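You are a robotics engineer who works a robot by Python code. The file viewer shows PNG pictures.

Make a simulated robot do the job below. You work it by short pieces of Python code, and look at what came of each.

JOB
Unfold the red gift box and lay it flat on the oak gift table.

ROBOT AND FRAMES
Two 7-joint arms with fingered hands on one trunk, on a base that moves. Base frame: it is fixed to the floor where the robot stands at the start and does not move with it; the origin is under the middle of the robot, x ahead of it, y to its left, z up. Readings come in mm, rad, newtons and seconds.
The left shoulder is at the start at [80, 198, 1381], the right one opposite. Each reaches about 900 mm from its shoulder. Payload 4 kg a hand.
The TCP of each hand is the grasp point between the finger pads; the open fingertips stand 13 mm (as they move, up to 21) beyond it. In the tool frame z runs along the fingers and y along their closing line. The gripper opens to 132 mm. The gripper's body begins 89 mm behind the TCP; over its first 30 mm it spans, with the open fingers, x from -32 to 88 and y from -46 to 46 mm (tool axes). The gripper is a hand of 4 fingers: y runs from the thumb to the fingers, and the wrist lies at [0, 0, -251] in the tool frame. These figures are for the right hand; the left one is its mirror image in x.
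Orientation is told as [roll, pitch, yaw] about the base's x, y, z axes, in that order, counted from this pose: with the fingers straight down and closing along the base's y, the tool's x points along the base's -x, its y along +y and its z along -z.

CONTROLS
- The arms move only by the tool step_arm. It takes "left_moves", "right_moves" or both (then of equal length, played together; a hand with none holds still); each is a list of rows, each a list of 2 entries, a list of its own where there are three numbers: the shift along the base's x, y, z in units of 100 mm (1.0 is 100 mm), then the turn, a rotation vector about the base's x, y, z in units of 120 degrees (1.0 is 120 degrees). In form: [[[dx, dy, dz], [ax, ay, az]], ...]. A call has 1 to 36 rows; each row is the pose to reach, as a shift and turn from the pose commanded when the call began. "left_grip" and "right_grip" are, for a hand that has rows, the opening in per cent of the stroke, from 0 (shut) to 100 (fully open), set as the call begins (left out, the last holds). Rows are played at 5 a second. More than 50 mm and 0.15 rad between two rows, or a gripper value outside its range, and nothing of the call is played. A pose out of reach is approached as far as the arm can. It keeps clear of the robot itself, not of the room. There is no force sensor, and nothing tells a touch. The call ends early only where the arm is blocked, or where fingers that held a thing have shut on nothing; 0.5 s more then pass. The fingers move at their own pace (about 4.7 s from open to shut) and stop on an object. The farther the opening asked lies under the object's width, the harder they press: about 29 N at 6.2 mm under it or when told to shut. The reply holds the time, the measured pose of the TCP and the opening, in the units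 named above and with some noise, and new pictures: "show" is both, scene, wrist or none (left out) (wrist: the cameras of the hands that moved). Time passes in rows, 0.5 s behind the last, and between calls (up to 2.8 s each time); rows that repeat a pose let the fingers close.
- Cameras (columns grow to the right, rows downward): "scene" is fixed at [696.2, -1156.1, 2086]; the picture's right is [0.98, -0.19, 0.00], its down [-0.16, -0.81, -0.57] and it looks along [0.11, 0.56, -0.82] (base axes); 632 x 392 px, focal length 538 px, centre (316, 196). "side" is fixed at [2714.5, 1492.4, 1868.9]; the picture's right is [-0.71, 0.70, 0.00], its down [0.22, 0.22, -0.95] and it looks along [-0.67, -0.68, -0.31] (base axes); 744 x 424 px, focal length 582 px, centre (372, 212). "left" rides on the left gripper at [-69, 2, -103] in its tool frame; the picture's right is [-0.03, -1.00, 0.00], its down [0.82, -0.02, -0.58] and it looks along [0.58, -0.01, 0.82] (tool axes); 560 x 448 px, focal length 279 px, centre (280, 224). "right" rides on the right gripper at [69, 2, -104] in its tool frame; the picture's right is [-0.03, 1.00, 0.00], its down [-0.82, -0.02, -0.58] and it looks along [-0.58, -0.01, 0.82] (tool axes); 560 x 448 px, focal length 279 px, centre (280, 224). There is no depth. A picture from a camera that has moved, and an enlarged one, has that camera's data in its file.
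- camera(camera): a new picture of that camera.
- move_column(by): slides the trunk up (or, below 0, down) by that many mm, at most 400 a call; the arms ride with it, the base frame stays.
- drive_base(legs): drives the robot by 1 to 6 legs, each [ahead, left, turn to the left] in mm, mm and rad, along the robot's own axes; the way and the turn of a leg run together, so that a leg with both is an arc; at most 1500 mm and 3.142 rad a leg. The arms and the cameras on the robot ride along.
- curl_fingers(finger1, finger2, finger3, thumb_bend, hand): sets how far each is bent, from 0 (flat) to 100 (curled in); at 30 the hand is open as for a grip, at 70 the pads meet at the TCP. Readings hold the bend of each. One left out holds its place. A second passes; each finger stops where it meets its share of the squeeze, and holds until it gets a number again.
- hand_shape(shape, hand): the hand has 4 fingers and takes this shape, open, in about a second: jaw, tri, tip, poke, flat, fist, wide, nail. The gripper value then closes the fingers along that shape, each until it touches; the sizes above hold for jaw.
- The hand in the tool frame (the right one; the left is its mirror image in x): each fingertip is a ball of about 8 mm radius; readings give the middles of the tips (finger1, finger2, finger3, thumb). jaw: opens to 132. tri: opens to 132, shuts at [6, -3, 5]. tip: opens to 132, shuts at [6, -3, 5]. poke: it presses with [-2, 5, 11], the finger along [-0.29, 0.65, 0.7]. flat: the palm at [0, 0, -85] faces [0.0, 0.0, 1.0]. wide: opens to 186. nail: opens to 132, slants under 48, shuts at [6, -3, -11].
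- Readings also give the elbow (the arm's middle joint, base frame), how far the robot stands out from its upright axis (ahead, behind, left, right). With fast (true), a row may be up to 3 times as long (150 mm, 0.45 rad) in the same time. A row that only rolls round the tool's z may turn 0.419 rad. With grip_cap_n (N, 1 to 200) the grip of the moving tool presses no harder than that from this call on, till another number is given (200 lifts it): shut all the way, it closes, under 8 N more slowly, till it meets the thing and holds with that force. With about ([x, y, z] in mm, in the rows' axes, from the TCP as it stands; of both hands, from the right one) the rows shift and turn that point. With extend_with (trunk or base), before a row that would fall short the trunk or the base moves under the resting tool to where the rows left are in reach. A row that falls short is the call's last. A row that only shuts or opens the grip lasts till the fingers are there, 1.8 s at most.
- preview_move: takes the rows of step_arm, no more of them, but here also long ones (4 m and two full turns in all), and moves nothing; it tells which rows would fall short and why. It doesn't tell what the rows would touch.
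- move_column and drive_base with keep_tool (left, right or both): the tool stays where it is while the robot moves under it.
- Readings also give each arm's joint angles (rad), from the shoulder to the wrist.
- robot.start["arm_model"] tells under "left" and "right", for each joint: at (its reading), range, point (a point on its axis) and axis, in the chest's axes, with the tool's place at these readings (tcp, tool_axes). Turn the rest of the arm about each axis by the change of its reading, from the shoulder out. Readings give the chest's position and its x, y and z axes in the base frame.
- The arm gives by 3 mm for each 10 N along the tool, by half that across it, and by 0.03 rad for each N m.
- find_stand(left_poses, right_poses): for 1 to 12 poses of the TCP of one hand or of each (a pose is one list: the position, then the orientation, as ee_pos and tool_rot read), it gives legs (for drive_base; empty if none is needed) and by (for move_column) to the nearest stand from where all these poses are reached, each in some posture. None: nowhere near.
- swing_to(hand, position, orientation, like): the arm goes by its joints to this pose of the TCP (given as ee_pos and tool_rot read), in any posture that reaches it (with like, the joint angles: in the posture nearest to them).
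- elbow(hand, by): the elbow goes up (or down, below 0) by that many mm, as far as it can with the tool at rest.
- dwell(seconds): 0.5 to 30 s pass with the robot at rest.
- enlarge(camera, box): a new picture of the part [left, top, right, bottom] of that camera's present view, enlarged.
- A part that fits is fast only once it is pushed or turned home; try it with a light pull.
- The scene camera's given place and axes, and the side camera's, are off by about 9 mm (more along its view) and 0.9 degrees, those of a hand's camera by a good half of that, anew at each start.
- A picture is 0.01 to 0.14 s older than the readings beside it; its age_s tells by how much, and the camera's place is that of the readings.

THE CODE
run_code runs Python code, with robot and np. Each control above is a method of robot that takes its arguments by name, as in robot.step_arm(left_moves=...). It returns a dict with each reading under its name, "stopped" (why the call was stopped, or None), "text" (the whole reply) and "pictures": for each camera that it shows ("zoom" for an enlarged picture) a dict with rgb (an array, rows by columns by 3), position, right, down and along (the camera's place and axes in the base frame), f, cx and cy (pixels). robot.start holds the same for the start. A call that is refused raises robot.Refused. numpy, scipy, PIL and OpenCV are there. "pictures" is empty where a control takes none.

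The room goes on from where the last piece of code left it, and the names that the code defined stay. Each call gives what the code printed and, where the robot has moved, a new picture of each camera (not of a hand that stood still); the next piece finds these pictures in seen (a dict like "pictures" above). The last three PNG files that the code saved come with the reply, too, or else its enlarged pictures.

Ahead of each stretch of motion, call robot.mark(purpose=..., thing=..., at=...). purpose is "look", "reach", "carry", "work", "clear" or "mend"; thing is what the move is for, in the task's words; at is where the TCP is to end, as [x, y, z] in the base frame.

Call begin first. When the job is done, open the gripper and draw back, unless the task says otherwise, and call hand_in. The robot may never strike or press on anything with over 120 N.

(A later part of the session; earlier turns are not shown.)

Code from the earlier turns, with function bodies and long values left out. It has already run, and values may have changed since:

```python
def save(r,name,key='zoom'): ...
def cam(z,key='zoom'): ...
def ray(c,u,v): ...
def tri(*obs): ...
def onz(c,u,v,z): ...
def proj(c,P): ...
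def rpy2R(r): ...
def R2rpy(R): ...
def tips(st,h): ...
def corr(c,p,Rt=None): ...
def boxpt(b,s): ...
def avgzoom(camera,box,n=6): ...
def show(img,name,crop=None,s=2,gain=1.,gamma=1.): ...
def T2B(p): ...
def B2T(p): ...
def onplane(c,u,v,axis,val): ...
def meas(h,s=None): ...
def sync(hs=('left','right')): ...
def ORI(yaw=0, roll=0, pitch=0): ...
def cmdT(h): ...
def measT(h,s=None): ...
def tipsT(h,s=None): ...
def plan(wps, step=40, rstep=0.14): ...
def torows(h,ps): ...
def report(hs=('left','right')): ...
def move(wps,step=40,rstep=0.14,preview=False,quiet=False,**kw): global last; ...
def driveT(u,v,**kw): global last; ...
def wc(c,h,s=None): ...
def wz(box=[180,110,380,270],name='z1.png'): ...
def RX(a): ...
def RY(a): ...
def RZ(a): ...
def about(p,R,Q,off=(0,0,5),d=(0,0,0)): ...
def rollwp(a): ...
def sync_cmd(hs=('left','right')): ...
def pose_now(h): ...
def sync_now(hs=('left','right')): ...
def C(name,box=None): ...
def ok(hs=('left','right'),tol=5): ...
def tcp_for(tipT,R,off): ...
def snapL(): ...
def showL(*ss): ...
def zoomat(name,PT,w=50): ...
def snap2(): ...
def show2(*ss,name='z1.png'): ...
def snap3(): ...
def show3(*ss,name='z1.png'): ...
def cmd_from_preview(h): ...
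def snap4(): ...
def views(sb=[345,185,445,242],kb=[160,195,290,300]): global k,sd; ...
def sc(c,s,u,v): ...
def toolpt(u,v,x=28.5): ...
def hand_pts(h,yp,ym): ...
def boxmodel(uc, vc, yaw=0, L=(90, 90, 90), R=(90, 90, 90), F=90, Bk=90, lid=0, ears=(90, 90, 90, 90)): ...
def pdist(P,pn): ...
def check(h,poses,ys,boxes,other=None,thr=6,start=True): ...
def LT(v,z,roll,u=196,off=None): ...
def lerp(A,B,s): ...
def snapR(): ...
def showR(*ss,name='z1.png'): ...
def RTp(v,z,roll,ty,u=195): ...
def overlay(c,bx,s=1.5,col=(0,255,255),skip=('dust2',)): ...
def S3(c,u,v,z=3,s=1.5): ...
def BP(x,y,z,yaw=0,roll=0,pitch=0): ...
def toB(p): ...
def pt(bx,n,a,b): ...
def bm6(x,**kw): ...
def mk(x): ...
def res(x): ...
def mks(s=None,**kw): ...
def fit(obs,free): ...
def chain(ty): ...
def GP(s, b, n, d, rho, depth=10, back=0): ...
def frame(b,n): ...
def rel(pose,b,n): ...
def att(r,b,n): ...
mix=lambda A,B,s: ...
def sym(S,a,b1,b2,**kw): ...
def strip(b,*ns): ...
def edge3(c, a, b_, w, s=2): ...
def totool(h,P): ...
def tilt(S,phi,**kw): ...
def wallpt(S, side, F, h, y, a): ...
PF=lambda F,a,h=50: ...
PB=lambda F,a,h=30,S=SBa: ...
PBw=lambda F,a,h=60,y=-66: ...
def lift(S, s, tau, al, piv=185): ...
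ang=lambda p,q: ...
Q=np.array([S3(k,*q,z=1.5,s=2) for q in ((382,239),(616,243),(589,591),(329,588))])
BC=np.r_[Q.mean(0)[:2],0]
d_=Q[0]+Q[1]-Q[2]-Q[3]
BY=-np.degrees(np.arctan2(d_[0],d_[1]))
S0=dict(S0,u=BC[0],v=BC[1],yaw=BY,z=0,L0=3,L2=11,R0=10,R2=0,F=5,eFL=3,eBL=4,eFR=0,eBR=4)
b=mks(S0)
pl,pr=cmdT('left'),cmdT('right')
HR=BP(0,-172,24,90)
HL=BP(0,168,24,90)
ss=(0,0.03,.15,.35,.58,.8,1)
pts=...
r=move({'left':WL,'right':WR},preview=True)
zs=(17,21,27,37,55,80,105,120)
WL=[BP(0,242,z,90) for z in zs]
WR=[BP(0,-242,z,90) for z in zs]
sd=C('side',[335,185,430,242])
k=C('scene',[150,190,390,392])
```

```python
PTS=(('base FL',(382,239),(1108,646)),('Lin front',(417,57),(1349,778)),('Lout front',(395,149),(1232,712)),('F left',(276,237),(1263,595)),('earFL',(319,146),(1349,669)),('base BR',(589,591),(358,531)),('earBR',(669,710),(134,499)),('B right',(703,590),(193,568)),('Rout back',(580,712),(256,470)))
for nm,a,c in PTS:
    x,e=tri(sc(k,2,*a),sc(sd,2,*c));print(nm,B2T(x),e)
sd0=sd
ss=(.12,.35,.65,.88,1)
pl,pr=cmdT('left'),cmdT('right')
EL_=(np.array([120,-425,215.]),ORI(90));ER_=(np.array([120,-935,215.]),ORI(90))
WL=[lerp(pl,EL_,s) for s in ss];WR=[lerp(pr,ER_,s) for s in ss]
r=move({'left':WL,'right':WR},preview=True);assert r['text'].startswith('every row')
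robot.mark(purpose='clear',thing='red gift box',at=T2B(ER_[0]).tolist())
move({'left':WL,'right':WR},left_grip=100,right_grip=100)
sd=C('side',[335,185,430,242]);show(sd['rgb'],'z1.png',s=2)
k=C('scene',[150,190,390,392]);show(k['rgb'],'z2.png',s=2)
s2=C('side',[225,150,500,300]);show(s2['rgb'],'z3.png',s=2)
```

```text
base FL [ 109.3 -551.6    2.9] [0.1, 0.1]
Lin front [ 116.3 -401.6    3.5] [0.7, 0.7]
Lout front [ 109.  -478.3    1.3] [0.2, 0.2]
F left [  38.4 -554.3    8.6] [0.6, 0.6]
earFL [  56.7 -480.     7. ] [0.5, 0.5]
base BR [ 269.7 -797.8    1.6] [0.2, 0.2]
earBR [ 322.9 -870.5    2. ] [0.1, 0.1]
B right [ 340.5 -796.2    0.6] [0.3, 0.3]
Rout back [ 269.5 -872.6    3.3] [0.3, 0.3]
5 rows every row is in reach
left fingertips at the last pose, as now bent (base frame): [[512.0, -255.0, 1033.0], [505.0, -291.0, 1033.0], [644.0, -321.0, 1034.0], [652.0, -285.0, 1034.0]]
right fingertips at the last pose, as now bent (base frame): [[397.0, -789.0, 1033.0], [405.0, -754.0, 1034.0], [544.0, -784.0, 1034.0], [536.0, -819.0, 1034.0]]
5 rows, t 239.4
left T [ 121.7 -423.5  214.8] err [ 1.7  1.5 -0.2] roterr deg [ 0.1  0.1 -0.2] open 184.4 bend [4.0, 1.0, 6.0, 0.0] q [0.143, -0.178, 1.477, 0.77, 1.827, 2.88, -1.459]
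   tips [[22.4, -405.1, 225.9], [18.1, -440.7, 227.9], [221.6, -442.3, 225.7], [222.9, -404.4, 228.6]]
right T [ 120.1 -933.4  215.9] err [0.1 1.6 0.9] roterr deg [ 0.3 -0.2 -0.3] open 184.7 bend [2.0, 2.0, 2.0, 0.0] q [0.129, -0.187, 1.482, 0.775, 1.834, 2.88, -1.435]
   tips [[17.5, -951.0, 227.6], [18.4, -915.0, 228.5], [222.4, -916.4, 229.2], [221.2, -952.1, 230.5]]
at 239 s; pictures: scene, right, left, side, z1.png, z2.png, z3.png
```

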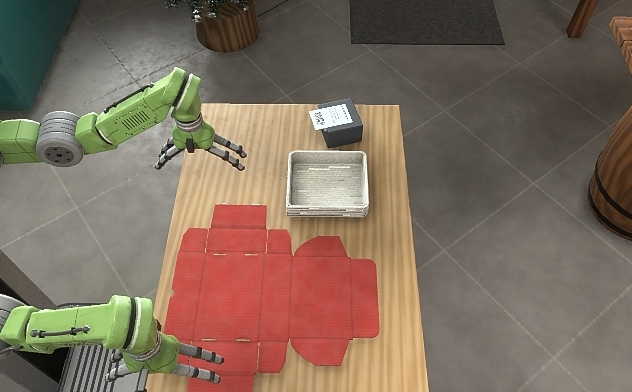

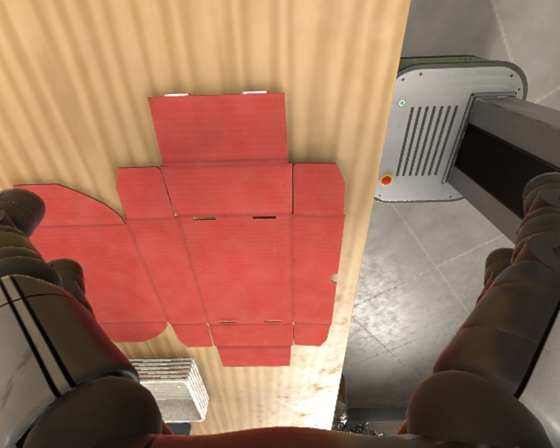

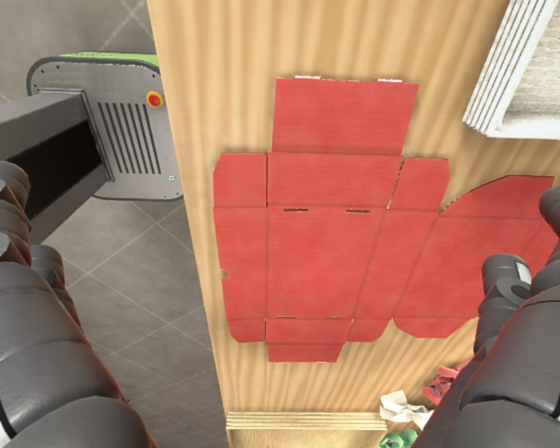

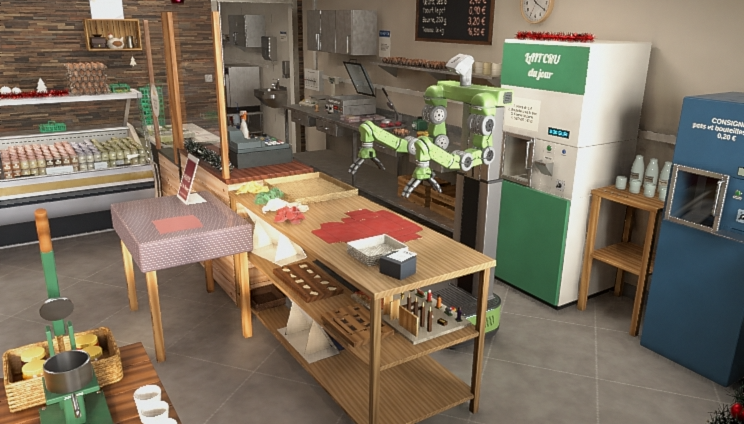

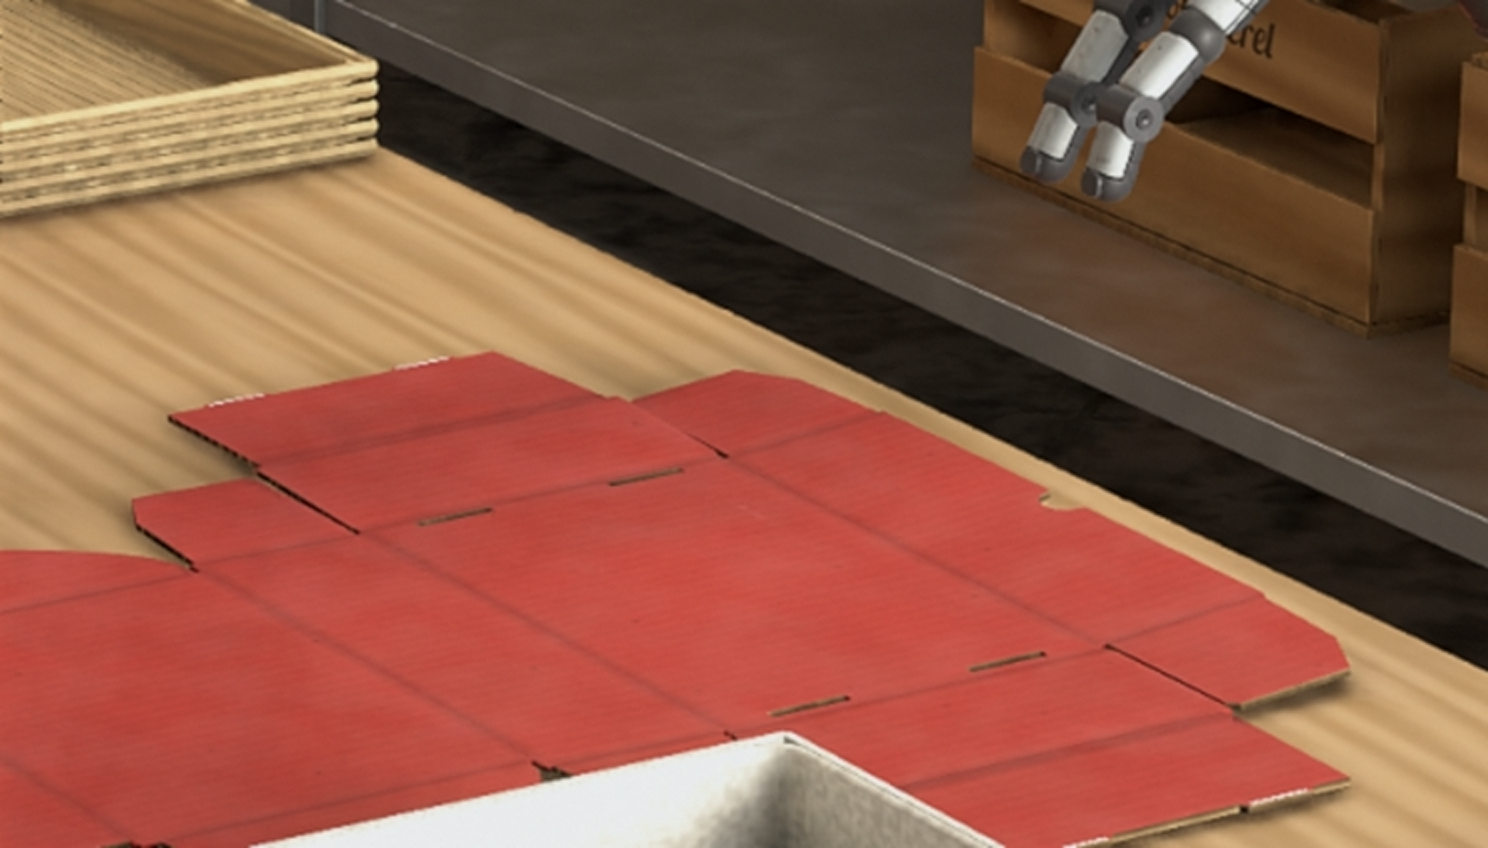

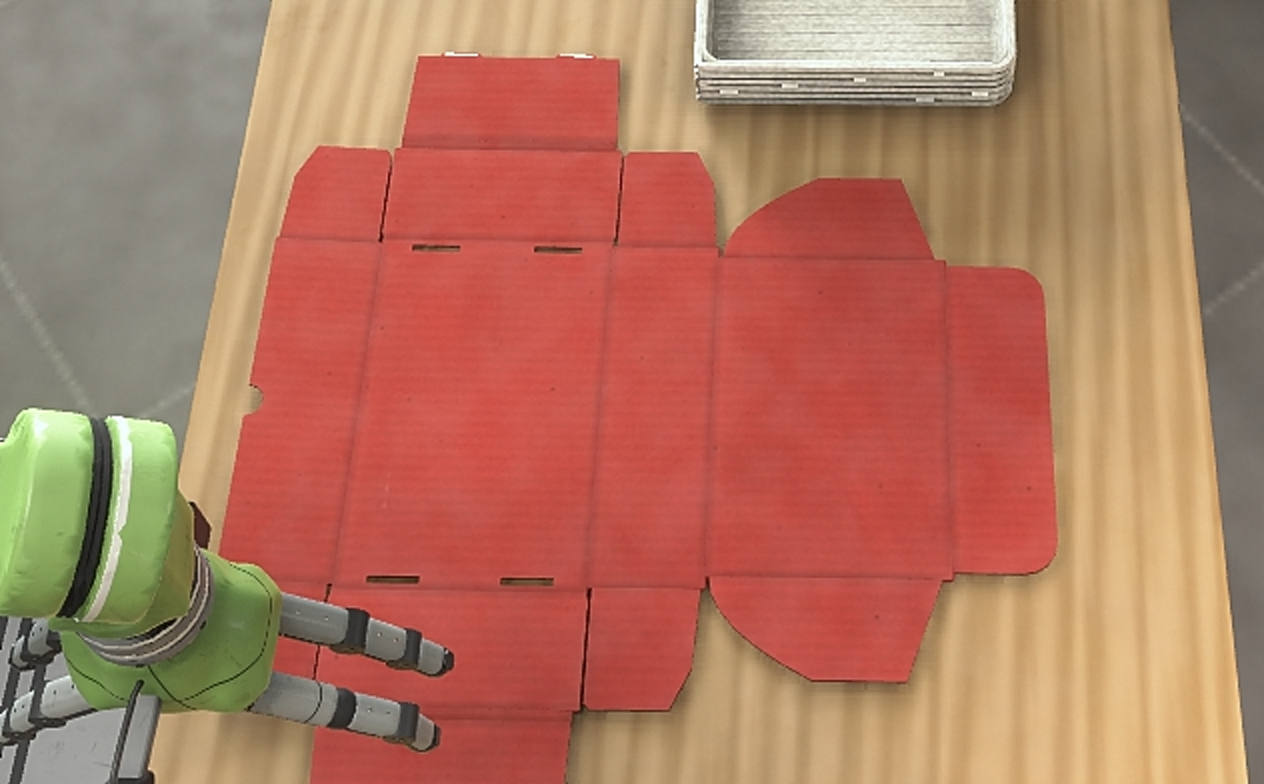

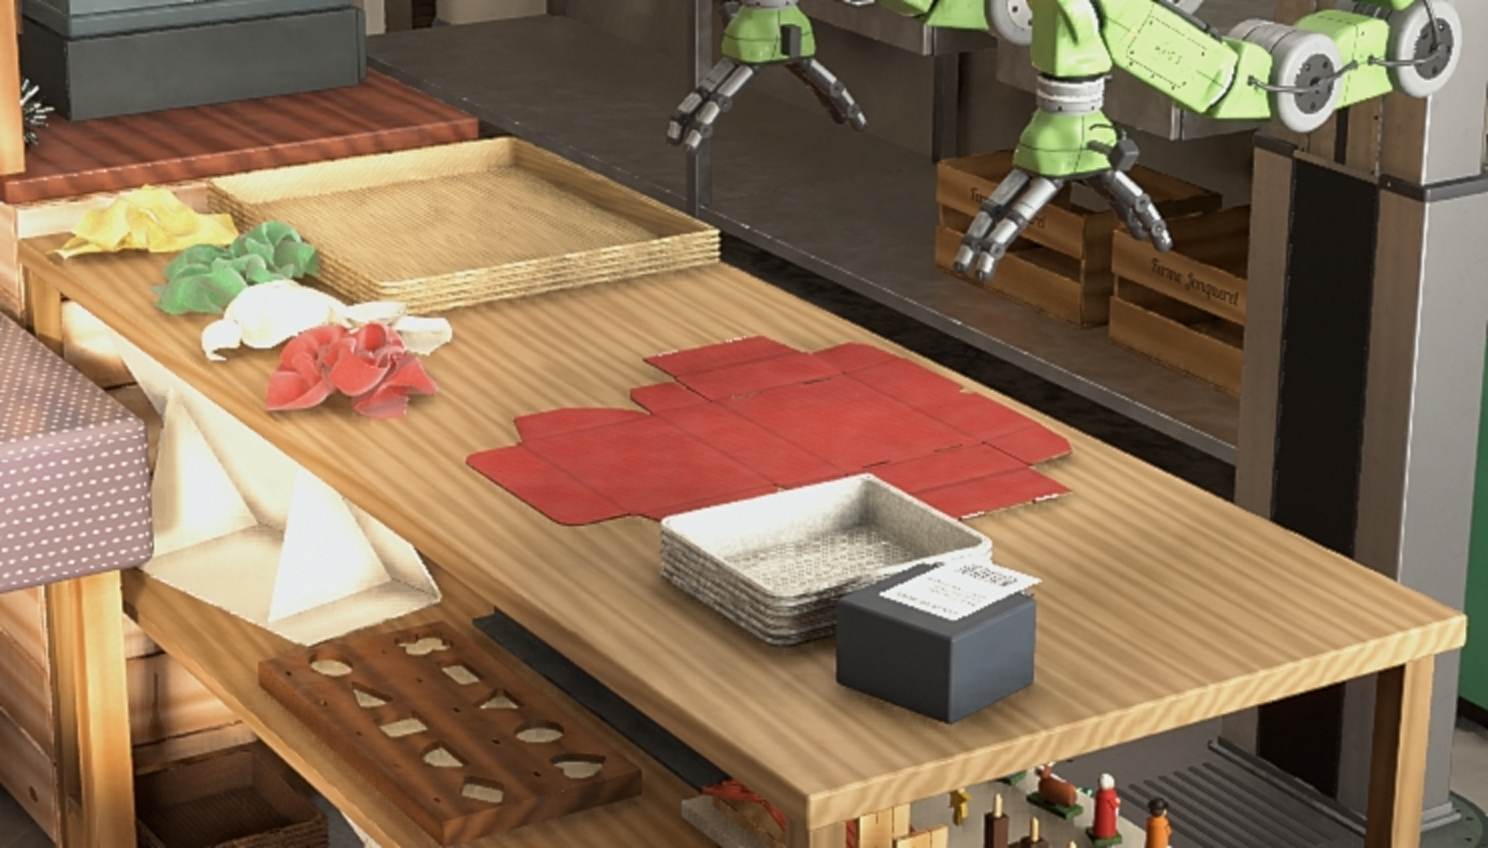

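```python
last=robot.dwell(seconds=3)
sd2=C('side',[335,185,430,242])
m=lambda c:(np.array(c['rgb'],int)[...,0]-np.array(c['rgb'],int)[...,1]>70)
print('red area',m(sd0).sum(),m(sd2).sum(),'changed',(m(sd0)^m(sd2)).sum())
a=np.array(robot.start['pictures']['side']['rgb']) if 'side' in robot.start['pictures'] else None
c=np.array(C('side')['rgb'])
if a is not None: show(np.vstack([a[140:340,100:520],c[140:340,100:520]]),'z1.png',s=2.5)
show(sd2['rgb'],'z2.png',s=1.5)
```

```text
red area 113596 115926 changed 2394
at 242 s; pictures: scene, side, z1.png, z2.png
```

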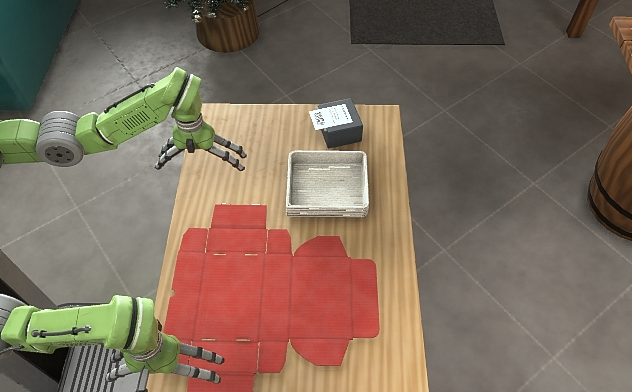

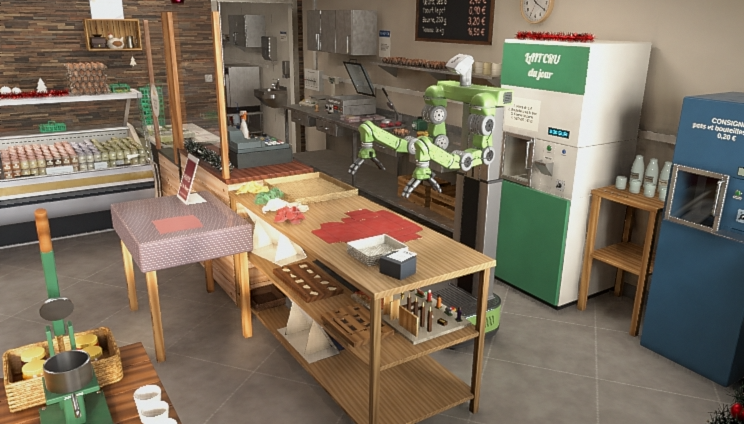

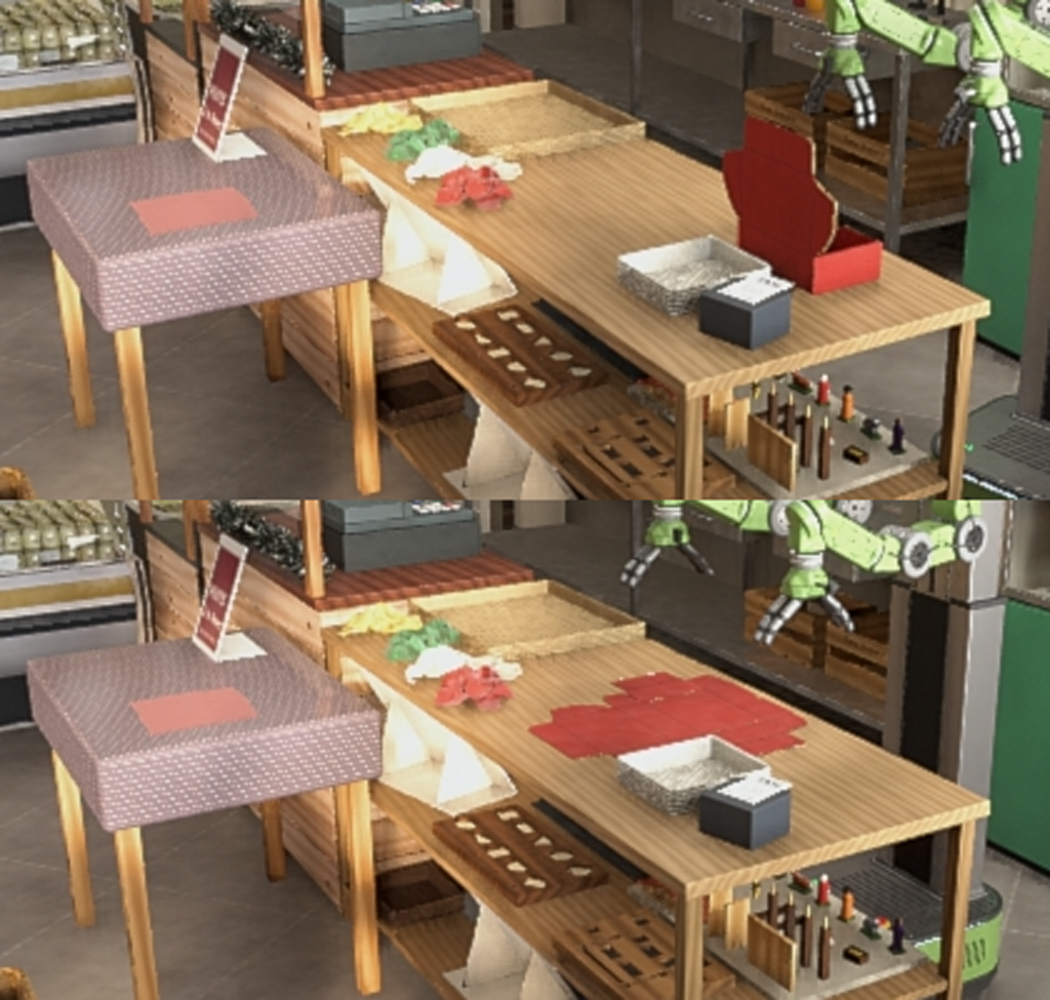

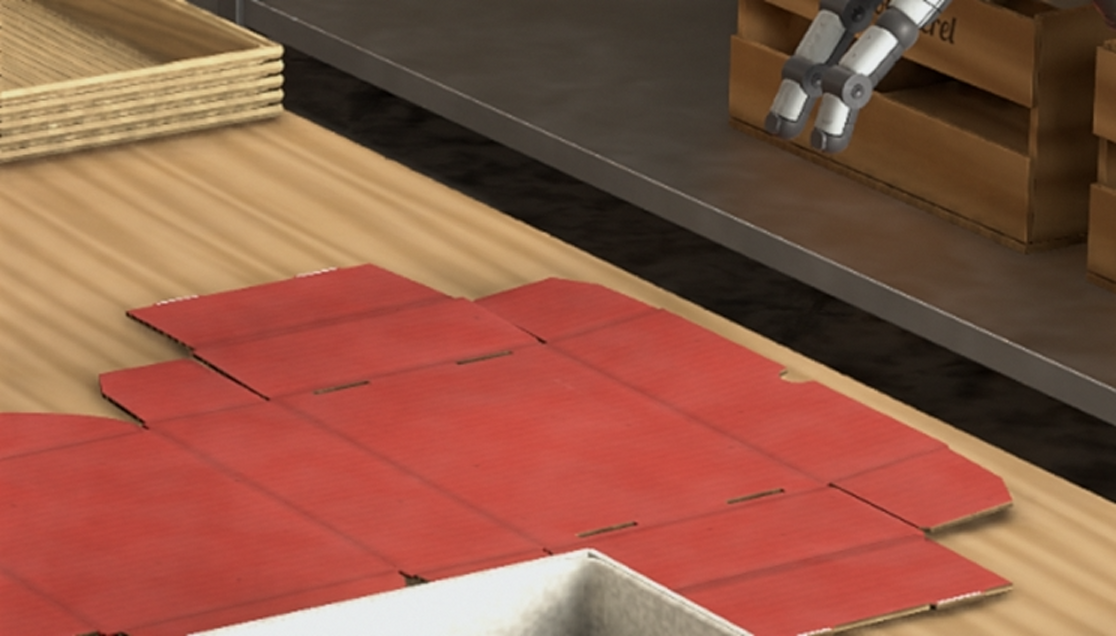

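Request:
hand_in()

```text
Handed in.
```

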